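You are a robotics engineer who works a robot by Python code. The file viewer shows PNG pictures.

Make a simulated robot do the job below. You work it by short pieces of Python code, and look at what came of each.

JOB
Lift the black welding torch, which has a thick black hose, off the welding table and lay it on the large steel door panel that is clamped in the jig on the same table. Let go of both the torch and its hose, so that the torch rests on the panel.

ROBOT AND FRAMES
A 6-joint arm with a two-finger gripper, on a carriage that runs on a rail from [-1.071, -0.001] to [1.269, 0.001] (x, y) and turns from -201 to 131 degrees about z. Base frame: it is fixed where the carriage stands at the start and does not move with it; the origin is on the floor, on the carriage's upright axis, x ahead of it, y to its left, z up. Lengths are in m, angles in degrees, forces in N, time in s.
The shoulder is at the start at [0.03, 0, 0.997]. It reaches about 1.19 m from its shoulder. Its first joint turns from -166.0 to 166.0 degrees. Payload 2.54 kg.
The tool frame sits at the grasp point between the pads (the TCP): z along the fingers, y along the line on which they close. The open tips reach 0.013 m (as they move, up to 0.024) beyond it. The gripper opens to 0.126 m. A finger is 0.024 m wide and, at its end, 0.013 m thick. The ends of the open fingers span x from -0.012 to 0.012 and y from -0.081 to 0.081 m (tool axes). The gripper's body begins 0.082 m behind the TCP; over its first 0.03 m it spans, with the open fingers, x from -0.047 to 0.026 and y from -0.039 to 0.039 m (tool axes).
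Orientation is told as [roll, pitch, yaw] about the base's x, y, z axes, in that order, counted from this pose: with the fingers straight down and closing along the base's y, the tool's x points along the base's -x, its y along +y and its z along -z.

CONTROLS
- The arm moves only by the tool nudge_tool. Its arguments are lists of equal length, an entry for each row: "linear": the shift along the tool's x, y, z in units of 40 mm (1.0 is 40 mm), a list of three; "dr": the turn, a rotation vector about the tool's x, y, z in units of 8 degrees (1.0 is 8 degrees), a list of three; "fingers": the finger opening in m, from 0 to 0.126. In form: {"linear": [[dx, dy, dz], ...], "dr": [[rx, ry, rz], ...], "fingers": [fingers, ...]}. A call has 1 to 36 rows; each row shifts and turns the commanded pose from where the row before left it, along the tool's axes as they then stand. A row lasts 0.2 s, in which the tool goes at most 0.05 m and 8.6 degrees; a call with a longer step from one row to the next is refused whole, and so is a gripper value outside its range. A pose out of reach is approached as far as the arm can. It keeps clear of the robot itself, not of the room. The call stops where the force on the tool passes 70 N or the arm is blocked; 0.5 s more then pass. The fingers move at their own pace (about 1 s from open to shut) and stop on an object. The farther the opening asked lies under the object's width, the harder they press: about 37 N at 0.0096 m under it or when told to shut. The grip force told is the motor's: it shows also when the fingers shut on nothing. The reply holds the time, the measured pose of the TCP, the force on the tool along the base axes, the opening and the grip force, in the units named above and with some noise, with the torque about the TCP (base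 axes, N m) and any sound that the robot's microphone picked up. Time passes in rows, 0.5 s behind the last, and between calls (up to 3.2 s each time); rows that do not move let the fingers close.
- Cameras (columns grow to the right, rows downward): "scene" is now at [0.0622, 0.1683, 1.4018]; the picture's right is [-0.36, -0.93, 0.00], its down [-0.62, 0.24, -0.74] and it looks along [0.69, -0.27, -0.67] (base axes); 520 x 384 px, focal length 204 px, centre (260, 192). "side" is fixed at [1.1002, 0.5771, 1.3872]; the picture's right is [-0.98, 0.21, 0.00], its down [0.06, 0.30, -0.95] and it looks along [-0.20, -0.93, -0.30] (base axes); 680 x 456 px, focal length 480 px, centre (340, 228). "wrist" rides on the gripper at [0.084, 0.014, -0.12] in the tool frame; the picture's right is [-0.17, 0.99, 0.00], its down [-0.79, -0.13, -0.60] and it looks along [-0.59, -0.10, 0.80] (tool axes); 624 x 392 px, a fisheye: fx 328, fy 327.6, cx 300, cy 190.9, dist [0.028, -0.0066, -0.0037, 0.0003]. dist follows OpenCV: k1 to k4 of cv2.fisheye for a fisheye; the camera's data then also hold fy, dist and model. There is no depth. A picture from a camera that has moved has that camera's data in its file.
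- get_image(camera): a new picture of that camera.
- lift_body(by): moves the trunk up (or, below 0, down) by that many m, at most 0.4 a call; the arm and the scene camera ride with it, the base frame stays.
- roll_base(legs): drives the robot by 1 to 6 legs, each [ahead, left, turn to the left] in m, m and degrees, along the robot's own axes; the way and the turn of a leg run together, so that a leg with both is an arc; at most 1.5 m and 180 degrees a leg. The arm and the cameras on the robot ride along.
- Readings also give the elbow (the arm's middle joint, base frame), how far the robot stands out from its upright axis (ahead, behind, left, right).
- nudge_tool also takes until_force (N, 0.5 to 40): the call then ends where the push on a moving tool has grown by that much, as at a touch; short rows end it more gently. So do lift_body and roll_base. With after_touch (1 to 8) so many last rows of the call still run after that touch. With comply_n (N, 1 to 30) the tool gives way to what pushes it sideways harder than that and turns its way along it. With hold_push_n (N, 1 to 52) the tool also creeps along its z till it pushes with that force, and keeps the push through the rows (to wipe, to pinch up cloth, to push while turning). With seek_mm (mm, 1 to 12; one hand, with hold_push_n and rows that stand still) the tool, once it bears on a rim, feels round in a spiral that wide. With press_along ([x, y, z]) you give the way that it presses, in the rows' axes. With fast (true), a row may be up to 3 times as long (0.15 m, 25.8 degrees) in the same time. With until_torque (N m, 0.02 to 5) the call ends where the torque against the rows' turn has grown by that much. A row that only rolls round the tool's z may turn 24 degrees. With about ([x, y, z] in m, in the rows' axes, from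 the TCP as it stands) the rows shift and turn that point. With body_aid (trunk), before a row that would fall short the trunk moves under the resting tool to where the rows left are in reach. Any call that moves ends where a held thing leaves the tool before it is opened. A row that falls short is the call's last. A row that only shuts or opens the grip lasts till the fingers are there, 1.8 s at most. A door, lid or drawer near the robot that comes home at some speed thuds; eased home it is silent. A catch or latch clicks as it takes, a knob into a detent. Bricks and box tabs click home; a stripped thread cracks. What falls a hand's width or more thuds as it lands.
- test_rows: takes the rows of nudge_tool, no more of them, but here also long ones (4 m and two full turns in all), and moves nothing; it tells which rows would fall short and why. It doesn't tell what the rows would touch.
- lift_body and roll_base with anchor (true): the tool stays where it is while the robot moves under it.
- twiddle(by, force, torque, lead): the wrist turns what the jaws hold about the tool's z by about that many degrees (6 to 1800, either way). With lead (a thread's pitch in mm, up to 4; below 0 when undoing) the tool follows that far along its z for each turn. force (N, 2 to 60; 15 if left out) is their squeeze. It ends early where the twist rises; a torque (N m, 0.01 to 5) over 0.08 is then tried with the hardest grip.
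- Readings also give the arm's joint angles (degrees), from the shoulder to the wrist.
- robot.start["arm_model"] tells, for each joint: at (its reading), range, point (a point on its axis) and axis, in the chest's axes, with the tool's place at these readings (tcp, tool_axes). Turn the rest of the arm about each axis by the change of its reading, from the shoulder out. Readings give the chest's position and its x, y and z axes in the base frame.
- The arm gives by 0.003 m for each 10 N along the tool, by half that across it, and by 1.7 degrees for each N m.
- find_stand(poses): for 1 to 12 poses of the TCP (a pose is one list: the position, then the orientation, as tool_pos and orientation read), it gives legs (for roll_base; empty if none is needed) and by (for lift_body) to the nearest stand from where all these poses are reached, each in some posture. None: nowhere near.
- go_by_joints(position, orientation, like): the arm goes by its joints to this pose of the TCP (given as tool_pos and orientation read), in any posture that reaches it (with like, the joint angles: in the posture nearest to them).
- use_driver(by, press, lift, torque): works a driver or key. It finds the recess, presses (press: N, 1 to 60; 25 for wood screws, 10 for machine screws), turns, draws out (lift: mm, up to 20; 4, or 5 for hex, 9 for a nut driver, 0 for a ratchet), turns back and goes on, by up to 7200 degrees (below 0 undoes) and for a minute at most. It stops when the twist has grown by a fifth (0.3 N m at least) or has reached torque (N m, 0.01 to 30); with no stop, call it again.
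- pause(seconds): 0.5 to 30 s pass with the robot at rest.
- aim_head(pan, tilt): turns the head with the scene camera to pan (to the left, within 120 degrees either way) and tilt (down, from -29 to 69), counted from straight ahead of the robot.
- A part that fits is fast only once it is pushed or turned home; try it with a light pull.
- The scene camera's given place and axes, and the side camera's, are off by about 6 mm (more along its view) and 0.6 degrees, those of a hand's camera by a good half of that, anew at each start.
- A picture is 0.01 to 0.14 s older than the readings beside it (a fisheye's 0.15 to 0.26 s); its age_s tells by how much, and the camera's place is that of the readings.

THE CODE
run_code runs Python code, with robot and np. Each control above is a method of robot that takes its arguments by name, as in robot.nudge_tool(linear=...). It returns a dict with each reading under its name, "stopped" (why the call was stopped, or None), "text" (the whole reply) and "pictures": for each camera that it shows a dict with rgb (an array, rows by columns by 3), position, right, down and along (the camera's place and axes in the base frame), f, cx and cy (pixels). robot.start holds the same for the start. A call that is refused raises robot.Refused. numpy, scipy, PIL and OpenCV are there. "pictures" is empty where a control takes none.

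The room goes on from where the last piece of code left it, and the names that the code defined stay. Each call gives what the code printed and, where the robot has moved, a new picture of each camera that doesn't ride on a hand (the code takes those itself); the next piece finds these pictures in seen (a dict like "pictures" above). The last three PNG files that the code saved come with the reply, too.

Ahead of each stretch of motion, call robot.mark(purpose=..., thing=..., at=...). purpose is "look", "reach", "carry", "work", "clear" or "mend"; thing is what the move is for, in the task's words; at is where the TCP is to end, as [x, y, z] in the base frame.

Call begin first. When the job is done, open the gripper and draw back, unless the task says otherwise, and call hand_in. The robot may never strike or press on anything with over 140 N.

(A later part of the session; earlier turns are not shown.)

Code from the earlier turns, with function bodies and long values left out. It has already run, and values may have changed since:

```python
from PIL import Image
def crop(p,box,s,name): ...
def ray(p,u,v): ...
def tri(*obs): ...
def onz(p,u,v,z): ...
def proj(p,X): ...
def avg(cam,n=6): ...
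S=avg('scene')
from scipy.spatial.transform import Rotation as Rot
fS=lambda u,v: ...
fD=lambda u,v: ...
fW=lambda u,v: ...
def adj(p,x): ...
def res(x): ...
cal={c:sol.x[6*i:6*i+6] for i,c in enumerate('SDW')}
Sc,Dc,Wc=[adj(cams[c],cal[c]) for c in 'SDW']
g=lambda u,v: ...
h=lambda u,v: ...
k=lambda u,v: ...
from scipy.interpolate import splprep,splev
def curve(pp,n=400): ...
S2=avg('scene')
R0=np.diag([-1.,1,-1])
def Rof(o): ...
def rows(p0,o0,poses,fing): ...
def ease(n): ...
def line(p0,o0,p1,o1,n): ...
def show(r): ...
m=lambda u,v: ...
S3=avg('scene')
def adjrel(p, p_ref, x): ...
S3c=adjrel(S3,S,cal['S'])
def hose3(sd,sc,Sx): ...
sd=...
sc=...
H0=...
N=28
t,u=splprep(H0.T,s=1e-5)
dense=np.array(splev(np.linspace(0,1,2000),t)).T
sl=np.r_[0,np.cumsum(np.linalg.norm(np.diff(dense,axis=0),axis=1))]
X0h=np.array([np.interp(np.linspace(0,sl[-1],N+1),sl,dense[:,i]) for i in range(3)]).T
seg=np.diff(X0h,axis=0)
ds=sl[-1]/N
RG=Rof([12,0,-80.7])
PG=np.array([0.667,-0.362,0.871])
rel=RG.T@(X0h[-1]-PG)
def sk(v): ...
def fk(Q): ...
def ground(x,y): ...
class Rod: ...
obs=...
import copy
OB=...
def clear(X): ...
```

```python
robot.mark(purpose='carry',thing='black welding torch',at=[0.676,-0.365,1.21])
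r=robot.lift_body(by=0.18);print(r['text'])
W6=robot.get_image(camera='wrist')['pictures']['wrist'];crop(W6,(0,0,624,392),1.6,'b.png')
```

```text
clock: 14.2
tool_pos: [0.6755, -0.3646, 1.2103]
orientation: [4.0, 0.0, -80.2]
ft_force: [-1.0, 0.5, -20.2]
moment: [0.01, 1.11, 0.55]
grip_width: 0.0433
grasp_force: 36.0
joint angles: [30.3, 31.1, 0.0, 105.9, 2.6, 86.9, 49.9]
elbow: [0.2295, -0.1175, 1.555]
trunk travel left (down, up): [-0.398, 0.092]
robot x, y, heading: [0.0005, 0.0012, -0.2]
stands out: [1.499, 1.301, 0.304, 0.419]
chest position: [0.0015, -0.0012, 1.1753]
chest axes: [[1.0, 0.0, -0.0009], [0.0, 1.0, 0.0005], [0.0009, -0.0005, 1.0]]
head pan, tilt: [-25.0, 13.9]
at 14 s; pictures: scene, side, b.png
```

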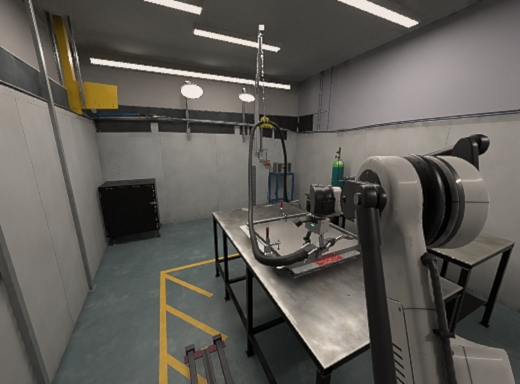

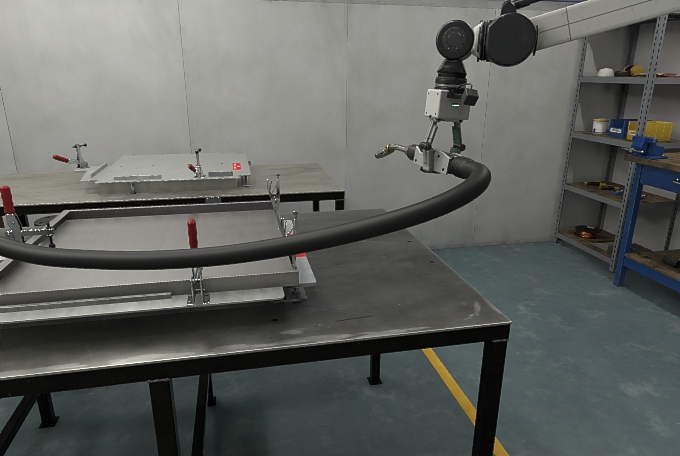

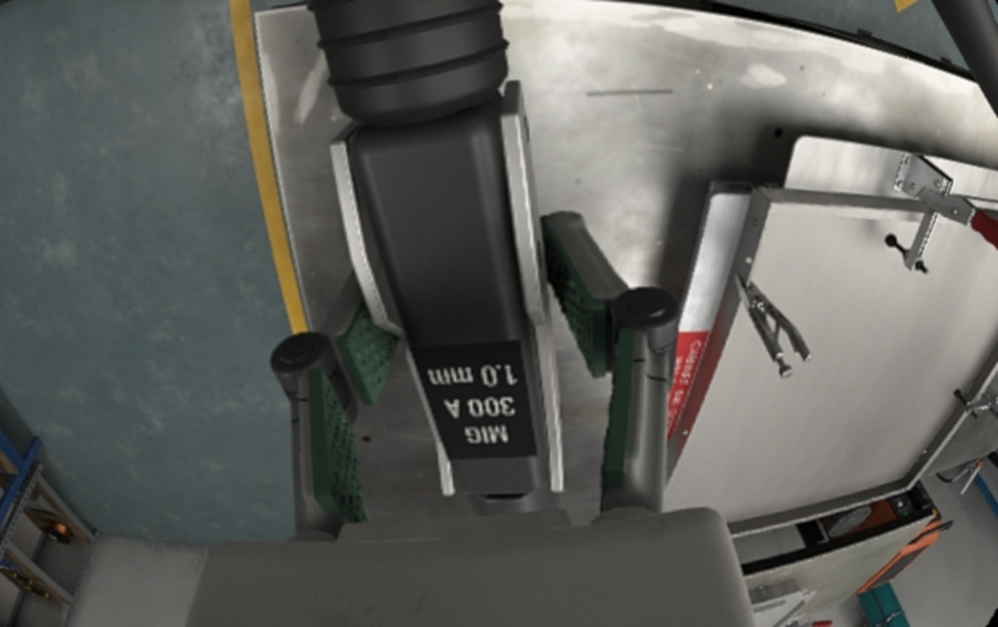

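```python
S4=avg('scene');D4=avg('side',3)
S4c=adjrel(S4,S,cal['S'])
crop(S4,(200,90,360,300),5.5,'a.png');crop(D4,(0,110,520,320),2.6,'c.png');crop(W6,(400,60,624,360),4,'b.png')
```

```text
at 14 s; pictures: a.png, c.png, b.png
```

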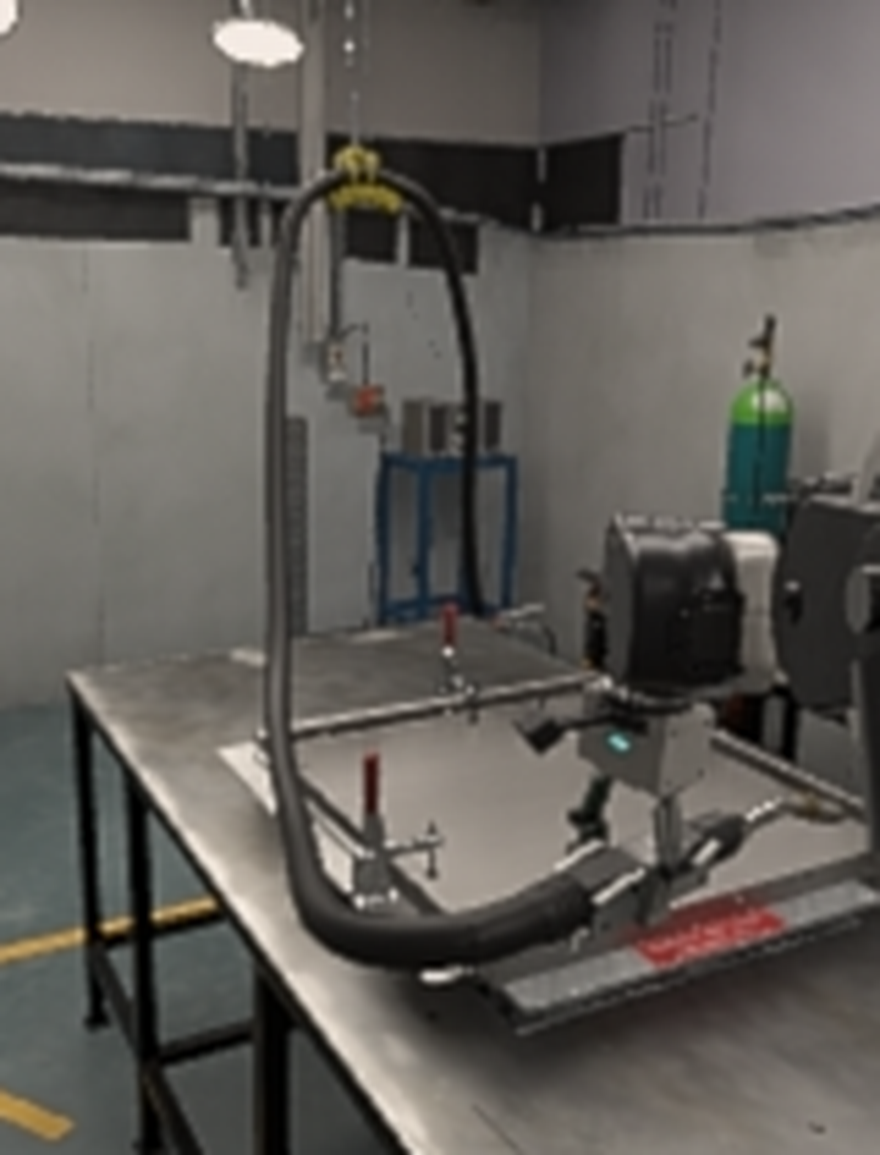

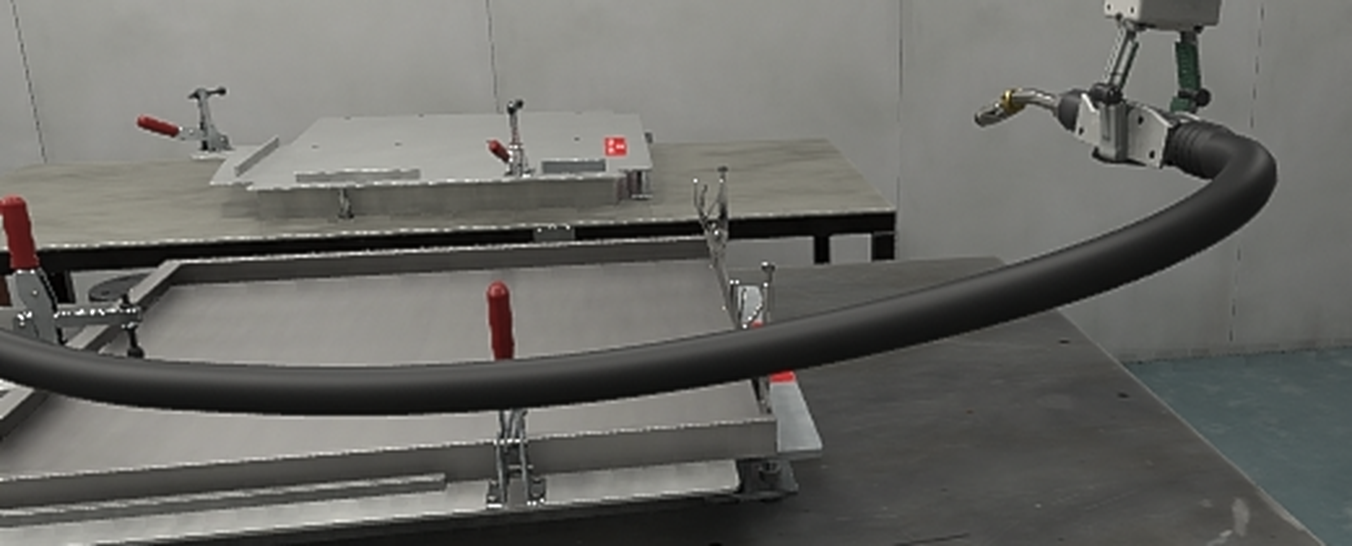

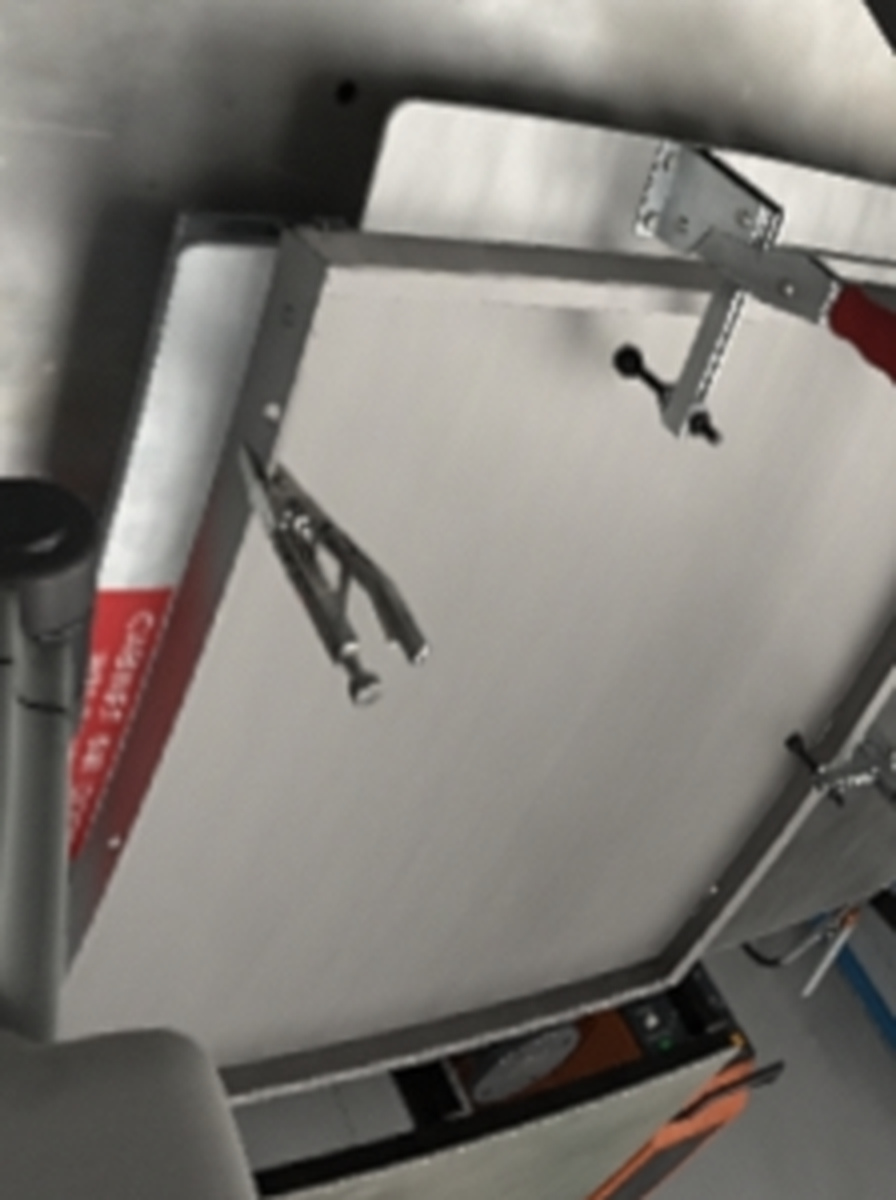

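```python
print('saddle',tri((S3c,200+360/5.5,80+120/5.5),(S4c,200+356/5.5,90+166/5.5)))
def cen(p,box):
    a=p['rgb'][box[1]:box[3],box[0]:box[2]].mean(2);a=np.clip(a-170,0,None);yy,xx=np.mgrid[box[1]:box[3],box[0]:box[2]];return (a*xx).sum()/a.sum()+.5,(a*yy).sum()/a.sum()+.5
c3=cen(S3,(256,0,267,9));c4=cen(S4,(256,22,267,32));print(c3,c4,tri((S3c,*c3),(S4c,*c4)))
def yel(p,box):
    a=p['rgb'][box[1]:box[3],box[0]:box[2]].astype(float);a=np.clip(a[...,1]-a[...,2]-15,0,None);yy,xx=np.mgrid[box[1]:box[3],box[0]:box[2]];return (a*xx).sum()/a.sum()+.5,(a*yy).sum()/a.sum()+.5
y2,y3,y4=yel(S2,(255,92,280,118)),yel(S3,(255,92,280,118)),yel(S4,(255,110,280,135));print(y2,y3,y4,tri((S3c,*y3),(S4c,*y4)))
sd=[(u/2.6,110+v/2.6) for u,v in [(1180,145),(1225,155),(1248,178),(1200,215),(1100,260),(1000,292),(900,319),(800,343),(700,361),(600,375),(500,385),(400,391),(300,391),(200,388),(100,377),(0,351)]]
sc=[(200+u/5.5,90+v/5.5) for u,v in [(580,897),(520,922),(450,940),(390,941),(340,928),(312,895),(298,840),(285,780),(278,700),(278,600),(277,450),(282,320),(293,225),(320,186),(355,172)]]
hose3(sd,sc,S4c)
q=lambda u,v:(400+u/4-.4,60+v/4-.4)
print('foot',tri((W6,*q(628,361)),(S4c,200+431/5.5,90+874/5.5)))
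print('spindle top',tri((W6,*q(716,438)),(S4c,200+434/5.5,90+823/5.5)))
print('plier',tri((W6,*q(364,688)),(Dc,*fD(872,318))),tri((W6,*q(418,655)),(Dc,*fD(795,351))))
print('far foot',tri((W6,*q(795,742)),(Dc,136/2.6,110+352/2.6)))
print('rim corner near',tri((W6,*q(327,266)),(Dc,*fD(890,662))))
print('rim corner far',tri((W6,*q(680,980)),(Dc,168/2.6,110+262/2.6)))
print('floor corner far',tri((W6,*q(655,957)),(Dc,175/2.6,110+286/2.6)))
Image.fromarray(np.hstack([S2['rgb'][0:200,240:300],S3['rgb'][0:200,240:300],S4['rgb'][18:218,240:300]])).resize((900,1000),Image.LANCZOS).save('a.png')
```

```text
saddle (array([ 2.0904, -0.8408,  1.8541]), [0.003, 0.003])
(np.float64(261.7961104140527), np.float64(4.585633626097867)) (np.float64(261.65265545769944), np.float64(27.52802241793435)) (array([ 2.0557, -0.7821,  2.6589]), [0.0003, 0.0003])
(np.float64(267.0048010973937), np.float64(106.30144032921811)) (np.float64(266.87478108581433), np.float64(105.80683012259195)) (np.float64(266.0567548746518), np.float64(123.42688022284122)) (array([ 2.1519, -0.8879,  1.8283]), [0.0035, 0.0035])
[454. 166.] [(0, [0.666, -0.321, 1.203]), (131, [0.755, -0.137, 1.241])]
[471. 170.] [(18, [0.652, -0.274, 1.205]), (120, [0.728, -0.129, 1.235]), (121, [0.728, -0.129, 1.235])]
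[480. 178.] [(44, [0.659, -0.224, 1.198]), (45, [0.66, -0.222, 1.198]), (107, [0.71, -0.131, 1.219])]
[462. 193.] [(59, [0.697, -0.216, 1.174]), (101, [0.732, -0.149, 1.192])]
[423. 210.] [(54, [0.752, -0.261, 1.131]), (103, [0.789, -0.172, 1.158])]
[385. 222.] [(39, [0.806, -0.333, 1.088]), (110, [0.852, -0.192, 1.134])]
[346. 233.] [(25, [0.869, -0.415, 1.042]), (117, [0.916, -0.214, 1.111])]
[308. 242.] [(12, [0.943, -0.508, 0.992]), (124, [0.982, -0.238, 1.09])]
[269. 249.] [(0, [1.029, -0.615, 0.939]), (131, [1.05, -0.264, 1.071])]
[231. 254.] [(139, [1.121, -0.29, 1.057])]
[192. 258.] [(147, [1.194, -0.315, 1.044])]
[154. 260.] [(155, [1.268, -0.341, 1.035])]
[115. 260.] [(164, [1.344, -0.367, 1.031])]
[ 77. 259.] [(173, [1.422, -0.396, 1.029])]
[ 38. 255.] [(182, [1.501, -0.427, 1.031])]
[  0. 245.] [(193, [1.579, -0.459, 1.046])]
foot (array([ 1.2074, -0.5178,  0.8967]), [0.0007, 0.0007])
spindle top (array([ 1.1949, -0.5125,  0.9753]), [0.0004, 0.0004])
plier (array([ 0.9627, -0.5744,  1.0457]), [0.0024, 0.0024]) (array([ 0.9953, -0.5725,  1.0336]), [0.0025, 0.0025])
far foot (array([ 1.6245, -0.8425,  0.9063]), [0.0059, 0.0059])
rim corner near (array([ 0.9705, -0.4615,  0.9367]), [0.0039, 0.0039])
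rim corner far (array([ 1.6718, -1.1228,  0.9338]), [0.0046, 0.0046])
floor corner far (array([ 1.6722, -1.1344,  0.8974]), [0.0053, 0.0053])
at 14 s; pictures: a.png
```

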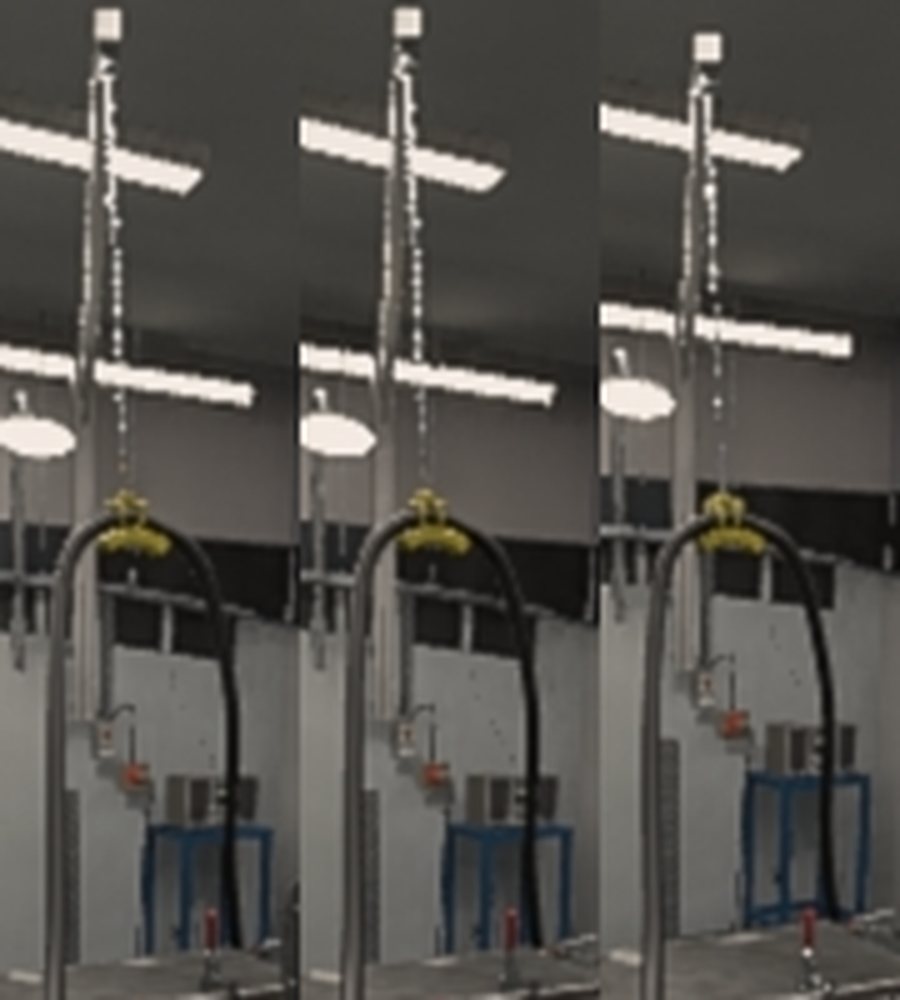

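```python
Hn=[[0.657,-0.312,0.862],[0.649,-0.256,0.863],[0.658,-0.208,0.86],[0.70,-0.176,0.852],[0.751,-0.170,0.846],[0.813,-0.181,0.843],[0.888,-0.204,0.842],[1.038,-0.259,0.857],[1.192,-0.314,0.89],[1.348,-0.372,0.935],[1.508,-0.436,0.986],[1.588,-0.468,1.023],[1.75,-0.535,1.18],[1.87,-0.59,1.5],[1.95,-0.64,1.70],[2.02,-0.735,1.80],[2.10,-0.84,1.84]]
Hf=[[2.2,-0.97,1.80],[2.3,-1.1,1.65],[2.4,-1.2,1.3],[2.48,-1.26,0.85],[2.55,-1.35,0.45]]
class Rod2:
    def __init__(s,EI,w,F0,swing,M0=(0,0,0)):
        H=np.array(Hn+(Hf if swing else []))[::-1]
        t,u=splprep(H.T,s=1e-5);d=np.array(splev(np.linspace(0,1,2000),t)).T
        sl=np.r_[0,np.cumsum(np.linalg.norm(np.diff(d,axis=0),axis=1))]
        N=s.N=int(sl[-1]/0.08);s.ds=sl[-1]/N
        s.X0=np.array([np.interp(np.linspace(0,sl[-1],N+1),sl,d[:,i]) for i in range(3)]).T;s.seg=np.diff(s.X0,axis=0)
        s.k=EI/s.ds;s.w=w;s.Q=np.array([np.eye(3)]*N);s.swing=swing
        F=np.zeros((N+1,3));F[:,2]=-w*s.ds;F[-1]+=F0
        if swing:
            s.js=np.argmin(np.linalg.norm(s.X0-Hn[-1],axis=1));s.top=s.X0[s.js]+[0,0,.8];s.T0=w*2.6;F[s.js,2]+=s.T0
        s.pre=np.array([-np.cross(s.X0[i+1:]-s.X0[i],F[i+1:]).sum(0)-M0 for i in range(N)])
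    def go(s,p,o,it=25):
        N=s.N;p=np.array(p,float);Rt=Rof(o);pe=p+Rt@rel;Re=Rt@RG.T
        for _ in range(it):
            R=np.eye(3);X=[s.X0[0]];Rs=[]
            for i in range(N):R=R@s.Q[i];Rs.append(R);X.append(X[-1]+R@s.seg[i])
            X=np.array(X);Rs=np.array(Rs)
            F=np.zeros((N+1,3));F[:,2]=-s.w*s.ds;A=np.eye(3*N)*(s.k+6.)
            def J(j):
                M=np.zeros((N,3,3));M[:j]=np.cross(Rs[:j].transpose(0,2,1),(X[j]-X[:j])[:,None]);return M.reshape(3*N,3).T
            Fe=3000*(pe-X[-1]);F[-1]+=Fe;Je=J(N);A+=3000*Je.T@Je
            Me=60*Rot.from_matrix(Re@Rs[-1].T).as_rotvec();Jr=np.hstack(list(Rs));A+=60*Jr.T@Jr
            if s.swing:
                v=s.top-X[s.js];L=np.linalg.norm(v);v/=L;F[s.js]+=v*max(0,s.T0+1000*(L-.8));Jj=J(s.js);A+=1000*np.outer(v@Jj,v@Jj)+20*Jj.T@Jj
            s.con=[]
            for j in range(N-22,N):
                pen=ground(*X[j,:2])+0.019-X[j,2]
                if pen>0:F[j,2]+=600*pen;Jj=J(j)[2:3];A+=600*Jj.T@Jj;s.con.append(X[j].round(2).tolist())
            q=Rot.from_matrix(s.Q).as_rotvec()
            cF=np.cumsum(F[::-1],0)[::-1];cM=np.cumsum(np.cross(X,F)[::-1],0)[::-1]
            tau=np.einsum('ikj,ik->ij',Rs,cM[1:]-np.cross(X[:-1],cF[1:])+Me)+s.pre-s.k*q
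            dq=np.linalg.solve(A,tau.ravel()).reshape(N,3);s.Q=s.Q@Rot.from_rotvec(dq).as_matrix()
        s.X=X;return (-Fe).round(1),(-Me-np.cross(X[-1]-p,Fe)).round(2)
obs2=np.array([[0.789,-0.172,1.158],[0.916,-0.214,1.111],[1.05,-0.264,1.071],[1.194,-0.315,1.044],[1.422,-0.396,1.029],[1.579,-0.459,1.046]])
st1=([0.6757,-0.3645,1.0306],[4.4,0,-79.9]);st2=([0.6755,-0.3646,1.2103],[2.5,0,-80])
def err(rod,ob):
    Xr=rod.X[-20:-2][::-1];return (np.interp(ob[:,0],Xr[:,0],Xr[:,2])-ob[:,2]).round(3),(np.interp(ob[-1,0],Xr[:,0],Xr[:,1])-ob[-1,1]).round(3)
for swing in(0,1):
 for EI in(0.8,1.5,2.5):
  for w_ in(4,8):
    rod=Rod2(EI,w_,np.array([0,0,w_*0.7]),swing)
    for p,o in line(PG,[12,0,-80.7],*st1,3):o1=rod.go(p,o,15)
    e1=err(rod,obs)
    for p,o in line(*st1,*st2,3):o2=rod.go(p,o,15)
    print(swing,EI,w_,*o1,'|',*o2,*err(rod,obs2),(rod.X-rod.X0)[rod.js].round(3) if swing else '')
```

```text
0 0.8 4 [-0.7  0.2 -3.3] [-0.14  0.16  0.09] | [-1.3  0.4 -3.7] [-0.1   0.5   0.17] [-0.014 -0.01  -0.006 -0.004 -0.007 -0.006] 0.012 
0 0.8 8 [-0.8  0.2 -6.1] [-0.27  0.12  0.04] | [-1.4  0.3 -6.5] [-0.22  0.44  0.03] [-0.014 -0.01  -0.006 -0.004 -0.008 -0.007] 0.005 
0 1.5 4 [-1.3  0.4 -3.7] [-0.14  0.31  0.2 ] | [-2.4  0.8 -4.4] [-0.07  0.93  0.4 ] [-0.015 -0.011 -0.006 -0.003 -0.006 -0.005] 0.013 
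0 1.5 8 [-1.4  0.4 -6.5] [-0.27  0.28  0.16] | [-2.5  0.7 -7.2] [-0.21  0.89  0.28] [-0.016 -0.012 -0.008 -0.005 -0.007 -0.006] 0.012 
0 2.5 4 [-2.1  0.7 -4.2] [-0.14  0.52  0.34] | [-3.8  1.3 -5.3] [-0.03  1.5   0.69] [-0.016 -0.013 -0.007 -0.004 -0.005 -0.004] 0.014 
0 2.5 8 [-2.1  0.7 -7. ] [-0.28  0.48  0.3 ] | [-3.9  1.3 -8.2] [-0.17  1.47  0.59] [-0.017 -0.014 -0.008 -0.005 -0.007 -0.005] 0.013 
1 0.8 4 [-0.3  0.1 -3.2] [-0.12  0.08  0.04] | [-0.6  0.1 -3.7] [-0.08  0.34  0.07] [-0.01   0.     0.012  0.02   0.024  0.02 ] 0.041 [0.039 0.006 0.002]
1 0.8 8 [ 3258.8 -4132.8    67.9] [-37.05 -63.98  52.1 ] | [ 6150.2 -2460.1  -328.3] [-123.55 -166.17 -205.38] [-0.161 -0.114 -0.074 -0.047 -0.032 -0.049] -0.743 [ 0.416 -0.601 -1.296]
1 1.5 4 [-0.6  0.2 -3.3] [-0.13  0.16  0.09] | [-1.1  0.5 -3.9] [-0.1   0.62  0.22] [-0.01   0.001  0.015  0.026  0.032  0.03 ] 0.027 [0.065 0.005 0.005]
1 1.5 8 [-1.  -0.7 -5.8] [-0.17  0.12  0.11] | [ -91.3 -138.6  444.3] [22.42  9.14  6.95] [0.119 0.117 0.114 0.107 0.081 0.071] -0.047 [ 0.106  0.045 -0.016]
1 2.5 4 [-0.8  0.4 -3.5] [-0.14  0.23  0.14] | [-1.5  0.7 -4.4] [-0.1   0.88  0.34] [-0.01   0.003  0.02   0.034  0.044  0.043] 0.026 [0.089 0.015 0.009]
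1 2.5 8 [-1.   0.4 -6.5] [-0.26  0.24  0.13] | [-1.9  0.8 -7.5] [-0.2   0.99  0.32] [-0.012 -0.001  0.012  0.023  0.03   0.029] 0.027 [0.056 0.001 0.006]
at 14 s; pictures: none, as the robot has not moved
```

```python
import inspect
class Rod3(Rod2):
    def __init__(s,EI,w,swing,n,fac,F0=None):
        super().__init__(EI,w,np.array([0,0,w*0.7]) if F0 is None else F0,swing)
        s.kk=np.full(s.N,s.k);s.kk[-n:]*=fac
    def go(s,p,o,it=25,kr=60):
        N=s.N;p=np.array(p,float);Rt=Rof(o);Re=Rt@RG.T;kr=np.diag(np.ones(3)*kr)
        for _ in range(it):
            R=np.eye(3);X=[s.X0[0]];Rs=[]
            for i in range(N):R=R@s.Q[i];Rs.append(R);X.append(X[-1]+R@s.seg[i])
            X=np.array(X);Rs=np.array(Rs);X[-1]-=Rs[-1]@RG@rel
            F=np.zeros((N+1,3));F[:,2]=-s.w*s.ds;A=np.diag(np.repeat(s.kk,3)+6.)
            def J(j):
                M=np.zeros((N,3,3));M[:j]=np.cross(Rs[:j].transpose(0,2,1),(X[j]-X[:j])[:,None]);return M.reshape(3*N,3).T
            Fe=3000*(p-X[-1]);F[-1]+=Fe;Je=J(N);A+=3000*Je.T@Je
            Me=kr@Rot.from_matrix(Re@Rs[-1].T).as_rotvec();Jr=np.hstack(list(Rs));A+=Jr.T@kr@Jr
            Mt=np.cross(Rs[-1]@np.array([0.003,-0.011,0]),[0,0,-14.])
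            if s.swing:
                v=s.top-X[s.js];L=np.linalg.norm(v);v/=L;F[s.js]+=v*max(0,s.T0+1000*(L-.8));Jj=J(s.js);A+=1000*np.outer(v@Jj,v@Jj)+(20+s.swing)*Jj.T@Jj
                F[s.js]-=s.swing*(X[s.js]-s.X0[s.js])
            s.con=[]
            for j in range(N-22,N):
                pen=ground(*X[j,:2])+0.019-X[j,2]
                if pen>0:F[j,2]+=600*pen;Jj=J(j)[2:3];A+=600*Jj.T@Jj;s.con.append(X[j].round(2).tolist())
            q=Rot.from_matrix(s.Q).as_rotvec()
            cF=np.cumsum(F[::-1],0)[::-1];cM=np.cumsum(np.cross(X,F)[::-1],0)[::-1]
            tau=np.einsum('ikj,ik->ij',Rs,cM[1:]-np.cross(X[:-1],cF[1:])+Me+Mt)+s.pre-s.kk[:,None]*q
            dq=np.linalg.solve(A,tau.ravel()).reshape(N,3);s.Q=s.Q@Rot.from_rotvec(dq).as_matrix()
        s.X=X;s.o=Rot.from_matrix(Rs[-1]@RG@R0).as_euler('xyz',degrees=True).round(0);return (-Fe).round(1),(-Me).round(2)
models={}
for swing,EI,n,fac in[(0,.8,3,10),(0,.8,4,10),(0,1.1,3,10),(0,.7,5,10),(20,1.5,3,10),(20,1.2,4,10),(1,2,3,10)]:
    rod=Rod3(EI,5,swing,n,fac)
    for p,o in line(PG,[12,0,-80.7],*st1,3):o1=rod.go(p,o,15)
    for p,o in line(*st1,*st2,3):o2=rod.go(p,o,15)
    print(swing,EI,n,*o1,'|',*o2,*err(rod,obs2));models[swing,EI,n]=rod
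for key in[(0,1.1,3),(20,1.5,3)]:
    rod=copy.deepcopy(models[key]);print(key)
    for p in([.676,-.365,1.21],[.8,-.365,1.21],[.95,-.365,1.21],[1.1,-.365,1.21],[1.25,-.365,1.21],[1.25,-.55,1.21],[1.25,-.72,1.21],[1.25,-.72,1.1],[1.25,-.72,1.0],[1.25,-.72,.94]):
        out=rod.go(p,[0,0,-80],80,kr=0.001);print(p,out[0],rod.o,clear(rod.X),rod.con)
```

```text
0 0.8 3 [-1.   0.3 -4.2] [0.02 0.38 0.14] | [-1.9  0.6 -4.9] [0.11 1.   0.27] [-0.005  0.012  0.022  0.022  0.007 -0.004] 0.015
0 0.8 4 [-1.   0.3 -4.3] [0.03 0.46 0.16] | [-2.1  0.7 -5.1] [0.13 1.22 0.32] [-0.006  0.014  0.029  0.031  0.013 -0.001] 0.017
0 1.1 3 [-1.3  0.4 -4.5] [0.03 0.51 0.2 ] | [-2.5  0.8 -5.4] [0.13 1.35 0.43] [-0.006  0.011  0.021  0.021  0.007 -0.003] 0.016
0 0.7 5 [-1.   0.3 -4.3] [0.04 0.48 0.14] | [-2.   0.6 -5.1] [0.15 1.28 0.31] [-0.007  0.012  0.032  0.038  0.02   0.003] 0.019
20 1.5 3 [-0.9  0.4 -4.3] [0.03 0.4  0.17] | [-1.8  0.8 -5.3] [0.13 1.27 0.44] [-0.005  0.014  0.03   0.039  0.037  0.028] 0.03
20 1.2 4 [-0.8  0.3 -4.3] [0.04 0.4  0.15] | [-1.6  0.7 -5.3] [0.15 1.25 0.4 ] [-0.006  0.016  0.035  0.045  0.042  0.03 ] 0.035
1 2 3 [-0.8  0.4 -4.4] [0.03 0.42 0.17] | [-1.7  0.8 -5.5] [0.12 1.35 0.43] [-0.005  0.015  0.034  0.047  0.052  0.045] 0.025
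(0, 1.1, 3)
Traceback (most recent call last):
  File "code19", line 39, in <module>
    out=rod.go(p,[0,0,-80],80,kr=0.001);print(p,out[0],rod.o,clear(rod.X),rod.con)
                                                             ~~~~~^^^^^^^
  File "code14", line 4, in clear
    Xd=np.array([np.interp(np.linspace(0,N,200),np.arange(N+1),X[:,i]) for i in range(3)]).T;o={}
                 ~~~~~~~~~^^^^^^^^^^^^^^^^^^^^^^^^^^^^^^^^^^^^^^^^^^^^
ValueError: fp and xp are not of the same length.
at 14 s; pictures: none, as the robot has not moved
```

```python
def clear(X):
    n=len(X)-1
    Xd=np.array([np.interp(np.linspace(0,n,300),np.arange(n+1),X[:,i]) for i in range(3)]).T;o={}
    for nm,(a,b) in OB.items():
        L=np.linspace(a,b,12);v=round(float(np.linalg.norm(Xd[:,None]-L,axis=2).min()),2)
        if v<0.13:o[nm]=v
    return o
for swing,EI,n,fac in[(0,1.1,2,10),(40,1.4,2,10)]:
    rod=Rod3(EI,5,swing,n,fac)
    for p,o in line(PG,[12,0,-80.7],*st1,3):o1=rod.go(p,o,15)
    for p,o in line(*st1,*st2,3):o2=rod.go(p,o,15)
    print(swing,EI,n,*o1,'|',*o2,*err(rod,obs2));models[swing,EI,n]=rod
for key in[(0,1.1,2),(20,1.5,3)]:
    rod=copy.deepcopy(models[key]);print(key)
    for p in([.676,-.365,1.21],[.8,-.365,1.21],[.95,-.365,1.21],[1.1,-.365,1.21],[1.25,-.365,1.21],[1.25,-.55,1.21],[1.25,-.72,1.21],[1.25,-.72,1.1],[1.25,-.72,1.0],[1.25,-.72,.94]):
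        out=rod.go(p,[0,0,-80],80,kr=0.001);print(p,out[0],rod.o,clear(rod.X),rod.con)
```

```text
0 1.1 2 [-1.2  0.4 -4.3] [0.02 0.42 0.18] | [-2.2  0.7 -5.1] [0.1  1.1  0.36] [-0.006  0.005  0.012  0.012  0.001 -0.005] 0.014
40 1.4 2 [-0.8  0.3 -4.3] [0.03 0.35 0.16] | [-1.7  0.7 -5.1] [0.11 1.06 0.38] [-0.005  0.009  0.021  0.028  0.026  0.019] 0.033
(0, 1.1, 2)
[0.676, -0.365, 1.21] [-1.   0.2 -4. ] [-12.   4. -80.] {'handle': 0.1, 'arm': 0.11} []
[0.8, -0.365, 1.21] [-1.8  0.7 -4.8] [-18.   5. -75.] {} []
[0.95, -0.365, 1.21] [  50.4   88.5 -166. ] [ -6.  25. -58.] {} []
[1.1, -0.365, 1.21] [ -2.    4.7 -13.7] [-30.  10. -66.] {} []
[1.25, -0.365, 1.21] [-4.7  0.7 -4.3] [-39.   7. -64.] {} [[1.72, -0.3, 0.85]]
[1.25, -0.55, 1.21] [-4.6  1.3 -7.8] [-39.   5. -46.] {'handle': 0.05, 'arm': 0.09} []
[1.25, -0.72, 1.21] [ 10.7   1.5 -57.9] [-37.   2. -27.] {'handle': 0.11, 'arm': 0.02, 'spindle': 0.01} [[1.63, -0.42, 0.87], [1.55, -0.43, 0.87], [1.47, -0.45, 0.87], [1.39, -0.47, 0.89], [1.32, -0.5, 0.92]]
[1.25, -0.72, 1.1] [  8.6  40.2 -61.2] [-32.  -9. -25.] {'handle': 0.12, 'arm': 0.06, 'spindle': 0.02} [[1.77, -0.42, 0.84], [1.69, -0.42, 0.83], [1.61, -0.43, 0.81], [1.53, -0.45, 0.81], [1.45, -0.47, 0.82], [1.37, -0.49, 0.83], [1.29, -0.52, 0.86], [1.22, -0.54, 0.89]]
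[1.25, -0.72, 1.0] [-3.9 -1.3 -3.2] [  2.  17. -15.] {'handle': 0.02, 'arm': 0.0, 'spindle': 0.06} [[1.23, -0.43, 0.95]]
[1.25, -0.72, 0.94] [-3.8 -1.3 -2.9] [14. 20. -9.] {'handle': 0.01, 'arm': 0.01, 'spindle': 0.07} [[1.22, -0.42, 0.95]]
(20, 1.5, 3)
[0.676, -0.365, 1.21] [ -26.4 -309.3 -174.9] [ 21.  35. -46.] {} []
[0.8, -0.365, 1.21] [ -69.6 -246.1  -80.6] [ 11.  30. -47.] {} []
[0.95, -0.365, 1.21] [   9.   -31.  -174.8] [ 11.  27. -47.] {} []
[1.1, -0.365, 1.21] [   2.2  -41.7 -235.6] [ 20.  33. -36.] {'handle': 0.12} []
[1.25, -0.365, 1.21] [ -30.1  -27.8 -199.3] [ 15.  32. -34.] {'handle': 0.08} []
[1.25, -0.55, 1.21] [-12.4  27.2 -41.5] [ -7.  21. -40.] {} []
[1.25, -0.72, 1.21] [-3.1 -0.3 -5. ] [-21.   7. -39.] {'handle': 0.08, 'arm': 0.11, 'spindle': 0.09} []
[1.25, -0.72, 1.1] [-3.  -0.4 -4.4] [-10.   7. -36.] {'handle': 0.07, 'arm': 0.05, 'spindle': 0.04} [[1.39, -0.42, 0.96]]
[1.25, -0.72, 1.0] [-2.9 -0.4 -3.5] [  4.  14. -32.] {'handle': 0.06, 'arm': 0.02, 'spindle': 0.04} [[1.31, -0.43, 0.96]]
[1.25, -0.72, 0.94] [-12.9  60.8  25.3] [ 23.   1. -27.] {'handle': 0.04, 'arm': 0.01, 'spindle': 0.06} [[1.16, -0.49, 0.95]]
at 14 s; pictures: none, as the robot has not moved
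```

```python
def run(rod,a,b,kr=60,it=3,fin=40):
    n=max(2,int(max(np.linalg.norm(np.subtract(a[0],b[0]))/0.008,np.abs(np.subtract(a[1],b[1])).max()/1.5)))
    for s_ in np.arange(1,n+1)/n:
        rod.go(np.add(a[0],s_*np.subtract(b[0],a[0])),np.add(a[1],s_*np.subtract(b[1],a[1])),it,kr)
    return rod.go(*b,fin,kr)
mid={}
for key in[(0,1.1,2),(40,1.4,2)]:
    rod=copy.deepcopy(models[key]);print(key);a=st2
    O=[-25,5,-66]
    for b in(([.71,-.365,1.205],O),([.9,-.365,1.205],O),([1.1,-.365,1.205],O),([1.25,-.365,1.205],O),([1.35,-.365,1.205],O),([1.3,-.6,1.205],[-35,5,-52])):
        out=run(rod,a,b);a=b;print(b,*out,clear(rod.X),rod.con,rod.X[-25:][rod.X[-25:,2].argmin()].round(2))
    for xy in([1.15,-.79],[1.22,-.83],[1.32,-.82]):
        for yaw in(-65,-50,-35):
            r2=copy.deepcopy(rod);b=(xy+[1.12],[-20,5,yaw]);o1=run(r2,a,b);c1=clear(r2.X);c=(xy+[.937],[13,2,yaw]);out=run(r2,b,c)
            print(xy,yaw,o1[1],c1,'lo',*out,clear(r2.X),r2.con)
```

```text
(0, 1.1, 2)
([0.71, -0.365, 1.205], [-25, 5, -66]) [ 0.6 -0.9 -2.7] [-0.09 -1.22 -0.86] {} [] [ 1.12 -0.25  1.  ]
([0.9, -0.365, 1.205], [-25, 5, -66]) [-2.3  0.  -3.9] [-0.08 -0.26 -0.28] {} [] [ 1.45 -0.3   0.94]
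([1.1, -0.365, 1.205], [-25, 5, -66]) [-4.2  0.7 -4.8] [-0.05  0.45  0.1 ] {} [] [ 1.7  -0.32  0.89]
([1.25, -0.365, 1.205], [-25, 5, -66]) [-5.3  1.2 -5.3] [-0.02  0.85  0.31] {} [] [ 1.84 -0.32  0.87]
([1.35, -0.365, 1.205], [-25, 5, -66]) [-5.9  1.6 -5.6] [-0.01  1.06  0.42] {} [] [ 1.86 -0.29  0.86]
([1.3, -0.6, 1.205], [-35, 5, -52]) [-5.4 -0.  -4.8] [0.1  0.43 0.49] {'handle': 0.04, 'arm': 0.12} [[1.75, -0.38, 0.85]] [ 1.75 -0.38  0.85]
[1.15, -0.79] -65 [ 1.63 -0.65  2.02] {'arm': 0.06, 'spindle': 0.05} lo [-6.2  0.7 -1.3] [ 0.51 -0.03  2.52] {'arm': 0.06, 'spindle': 0.04} [[1.68, -0.46, 0.96], [1.6, -0.48, 0.95], [1.28, -0.56, 0.92]]
[1.15, -0.79] -50 [ 1.74 -0.39  1.5 ] {'handle': 0.12, 'arm': 0.03, 'spindle': 0.02, 'plier': 0.11} lo [-5.7  0.4  2.5] [ 1.55 -0.27  2.04] {'handle': 0.11, 'arm': 0.04, 'spindle': 0.01, 'plier': 0.12} [[1.45, -0.45, 0.95], [1.38, -0.48, 0.95]]
[1.15, -0.79] -35 [ 1.51 -0.19  0.81] {'handle': 0.09, 'arm': 0.01, 'spindle': 0.01, 'plier': 0.09} lo [-5.  -0.1  5.4] [2.33 0.19 1.37] {'handle': 0.07, 'arm': 0.02, 'spindle': 0.03, 'plier': 0.09} [[1.3, -0.45, 0.95], [1.23, -0.49, 0.94]]
[1.22, -0.83] -65 [ 1.64 -0.57  2.08] {'arm': 0.12, 'spindle': 0.1} lo [-6.3  0.5 -1.1] [ 0.5  -0.01  2.6 ] {'arm': 0.11, 'spindle': 0.1} [[1.67, -0.51, 0.94], [1.35, -0.6, 0.92]]
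[1.22, -0.83] -50 [ 1.78 -0.29  1.75] {'arm': 0.09, 'spindle': 0.08} lo [-5.9  0.2 -0.1] [ 0.89 -0.06  2.28] {'arm': 0.08, 'spindle': 0.07} [[1.59, -0.44, 0.95], [1.52, -0.47, 0.95]]
[1.22, -0.83] -35 [ 1.65 -0.02  1.1 ] {'arm': 0.06, 'spindle': 0.05} lo [-5.3 -0.2  1.8] [1.45 0.11 1.69] {'arm': 0.05, 'spindle': 0.04} [[1.44, -0.44, 0.95], [1.37, -0.48, 0.95]]
[1.32, -0.82] -65 [ 1.83 -0.51  2.09] {} lo [-6.5  0.4  0.4] [ 0.79 -0.24  2.66] {} [[1.69, -0.53, 0.94]]
[1.32, -0.82] -50 [ 1.86 -0.21  1.88] {'spindle': 0.12} lo [-6.2  0.2  2.4] [ 1.48 -0.25  2.43] {'arm': 0.12, 'spindle': 0.11} [[1.69, -0.42, 0.96], [1.61, -0.46, 0.95], [1.54, -0.5, 0.95]]
[1.32, -0.82] -35 [1.8  0.07 1.35] {'arm': 0.11, 'spindle': 0.1} lo [-5.4 -0.2  1.5] [1.49 0.13 1.93] {'arm': 0.1, 'spindle': 0.09} [[1.46, -0.46, 0.95]]
(40, 1.4, 2)
([0.71, -0.365, 1.205], [-25, 5, -66]) [ 0.5 -0.9 -2.6] [-0.07 -1.4  -0.93] {} [] [ 1.11 -0.25  1.  ]
([0.9, -0.365, 1.205], [-25, 5, -66]) [-1.4 -0.1 -3.6] [-0.02 -0.7  -0.44] {} [] [ 1.37 -0.25  0.96]
([1.1, -0.365, 1.205], [-25, 5, -66]) [-2.7  0.5 -4.3] [ 0.04 -0.22 -0.08] {} [] [ 1.64 -0.26  0.94]
([1.25, -0.365, 1.205], [-25, 5, -66]) [-3.3  0.8 -4.7] [0.07 0.01 0.12] {} [] [ 1.78 -0.25  0.93]
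([1.35, -0.365, 1.205], [-25, 5, -66]) [-3.7  1.  -4.9] [0.08 0.12 0.23] {} [] [ 1.88 -0.24  0.92]
([1.3, -0.6, 1.205], [-35, 5, -52]) [-3.4  0.1 -4.3] [ 0.32 -0.42  0.16] {'handle': 0.05} [] [ 1.76 -0.37  0.89]
[1.15, -0.79] -65 [ 1.24 -0.91  1.52] {'arm': 0.07, 'spindle': 0.05} lo [-3.7  1.3 -1.4] [0.45 0.12 1.99] {'arm': 0.06, 'spindle': 0.04} [[1.67, -0.49, 0.95], [1.36, -0.55, 0.92], [1.28, -0.56, 0.92]]
[1.15, -0.79] -50 [ 1.52 -0.84  0.85] {'arm': 0.04, 'spindle': 0.02, 'plier': 0.12} lo [-3.4  0.7  2.4] [ 1.5  -0.38  1.38] {'handle': 0.12, 'arm': 0.04, 'spindle': 0.01, 'plier': 0.12} [[1.45, -0.47, 0.96], [1.37, -0.49, 0.95]]
[1.15, -0.79] -35 [ 1.42 -0.64  0.12] {'handle': 0.1, 'arm': 0.01, 'spindle': 0.01, 'plier': 0.09} lo [-2.9  0.1  5.4] [2.39 0.05 0.68] {'handle': 0.08, 'arm': 0.02, 'spindle': 0.02, 'plier': 0.09} [[1.3, -0.46, 0.95], [1.23, -0.5, 0.94]]
[1.22, -0.83] -65 [ 1.27 -0.86  1.71] {'arm': 0.12, 'spindle': 0.1} lo [-3.8  1.3 -1.3] [ 0.41 -0.05  2.17] {'arm': 0.11, 'spindle': 0.1} [[1.66, -0.54, 0.95], [1.35, -0.6, 0.92]]
[1.22, -0.83] -50 [ 1.47 -0.75  1.07] {'arm': 0.09, 'spindle': 0.08} lo [-3.5  0.7 -1.8] [0.43 0.08 1.54] {'arm': 0.09, 'spindle': 0.07} [[1.59, -0.47, 0.95], [1.29, -0.58, 0.92]]
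[1.22, -0.83] -35 [ 1.49 -0.56  0.39] {'arm': 0.06, 'spindle': 0.06} lo [-3.1  0.2  1.6] [ 1.46 -0.01  0.91] {'arm': 0.06, 'spindle': 0.05} [[1.44, -0.46, 0.96], [1.37, -0.5, 0.95]]
[1.32, -0.82] -65 [ 1.57 -0.9   1.69] {} lo [-3.9  1.4 -0.1] [ 0.66 -0.32  2.24] {} [[1.69, -0.55, 0.94]]
[1.32, -0.82] -50 [ 1.44 -0.67  1.16] {'spindle': 0.12} lo [-3.6  0.8 -0.6] [ 0.73 -0.13  1.66] {'arm': 0.12, 'spindle': 0.11} [[1.69, -0.46, 0.96], [1.62, -0.49, 0.95]]
[1.32, -0.82] -35 [ 1.53 -0.48  0.54] {'arm': 0.11, 'spindle': 0.1} lo [-3.3  0.2  1.5] [ 1.41 -0.02  1.06] {'arm': 0.1, 'spindle': 0.09} [[1.54, -0.45, 0.96], [1.47, -0.48, 0.95]]
at 14 s; pictures: none, as the robot has not moved
```

```python
print('tip',tri((Dc,978/2.6,110+121/2.6),(S4c,200+845/5.5,90+818/5.5)))
robot.mark(purpose='carry',thing='black welding torch',at=[0.80,-0.365,1.21])
r=robot.roll_base(legs=[[0.31,0,0]],anchor=True);show(r)
if r['stopped'] is None:
    p0,o0=r['tool_pos'],[5,0,-80.7]
    C1=[0.80,-0.365,1.21];C1o=[-22,4,-70]
    rw=rows(p0,o0,line(p0,o0,C1,C1o,9),0.0)
    t=robot.test_rows(**rw)['text'];print(t)
    if 'every row' in t:
        r=robot.nudge_tool(**rw);print(r['text'])
W7=robot.get_image(camera='wrist')['pictures']['wrist'];crop(W7,(0,0,624,392),1.6,'b.png')
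```

```text
tip (array([ 0.7286, -0.6676,  1.1653]), [0.0028, 0.0028])
{'stopped': None, 'clock': 20.8, 'tool_pos': [0.6798, -0.3653, 1.2106], 'orientation': [4.1, 0.0, -80.3], 'ft_force': [-1.1, 0.6, -19.6], 'moment': [0.02, 1.08, 0.48], 'grip_width': 0.0433, 'grasp_force': 36.6, 'joint angles': [49.1, 1.7, 0.0, 115.3, 3.5, 87.8, 31.2], 'robot x, y, heading': [0.3101, 0.002, -0.1]}
every row is in reach
clock: 23.6
tool_pos: [0.7983, -0.3634, 1.2063]
orientation: [-21.8, 3.4, -70.2]
ft_force: [-1.5, 0.4, -18.3]
moment: [-0.18, -0.55, -0.12]
grip_width: 0.0433
grasp_force: 36.4
joint angles: [32.5, 21.6, 0.0, 113.6, -15.7, 105.6, 34.8]
elbow: [0.479, -0.0897, 1.5902]
joints allow a turn about the tool's z of: [130.0, -200.0]
trunk travel left (down, up): [-0.396, 0.094]
robot x, y, heading: [0.3099, 0.002, -0.1]
stands out: [1.186, 1.614, 0.304, 0.407]
chest position: [0.3123, 0.0003, 1.1752]
chest axes: [[1.0, 0.0, -0.0005], [0.0, 1.0, 0.0005], [0.0005, -0.0005, 1.0]]
head pan, tilt: [-25.0, 13.9]
at 24 s; pictures: scene, side, b.png
```

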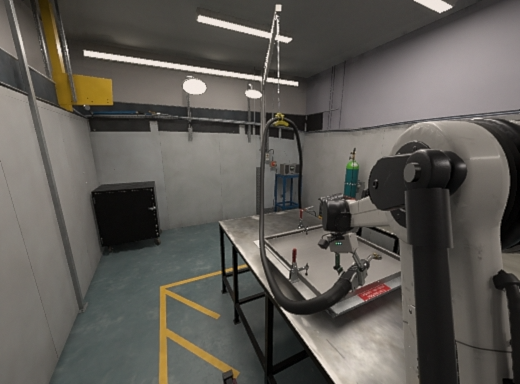

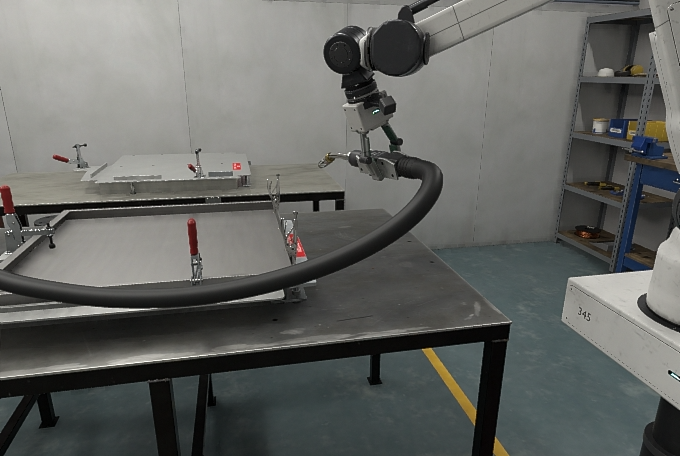

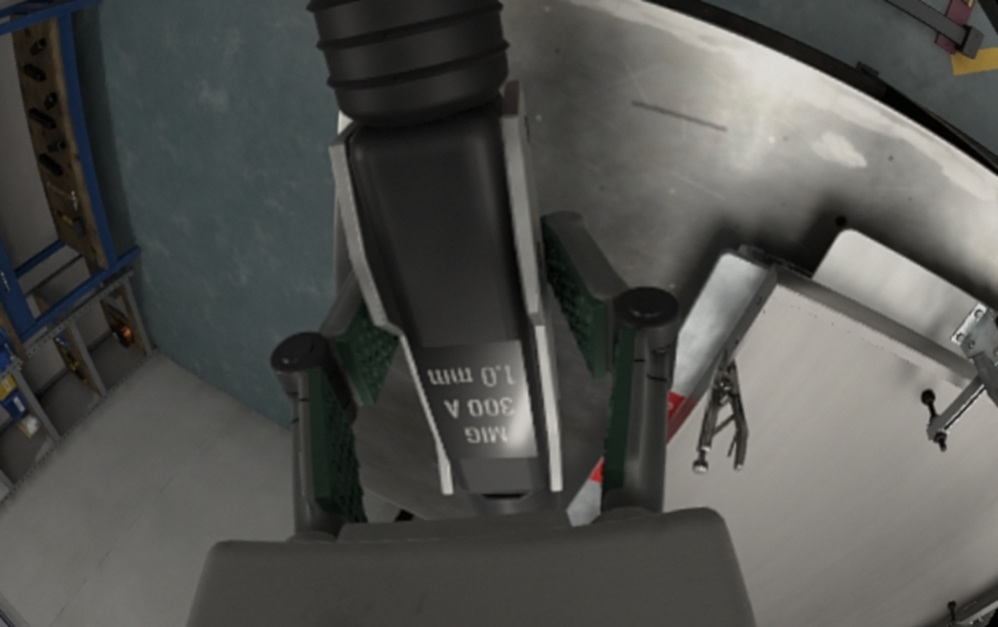

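```python
st3=(r['tool_pos'],r['orientation']);r3=r
robot.mark(purpose='carry',thing='black welding torch',at=[1.38,-0.364,1.206])
r=robot.roll_base(legs=[[0.58,0,0]]);print(r['text'])
W8=robot.get_image(camera='wrist')['pictures']['wrist'];crop(W8,(0,0,624,392),1.6,'b.png')
S5=avg('scene',3);D5=avg('side',2);crop(S5,(130,50,520,384),3,'a.png')
```

```text
clock: 27.2
tool_pos: [1.37, -0.3622, 1.2077]
orientation: [-24.0, 4.3, -68.9]
ft_force: [-6.8, 1.3, -20.8]
moment: [-0.18, 0.74, 0.66]
grip_width: 0.0433
grasp_force: 36.7
joint angles: [31.9, 22.2, 0.0, 113.8, -17.4, 107.3, 33.3]
elbow: [1.0582, -0.0856, 1.5853]
trunk travel left (down, up): [-0.396, 0.094]
robot x, y, heading: [0.8902, -0.0004, -0.2]
stands out: [0.642, 2.188, 0.304, 0.404]
chest position: [0.8862, 0.0, 1.1756]
chest axes: [[1.0, -0.0009, -0.0001], [0.0009, 1.0, 0.0006], [0.0001, -0.0006, 1.0]]
head pan, tilt: [-25.0, 13.9]
at 27 s; pictures: scene, side, b.png, a.png
```

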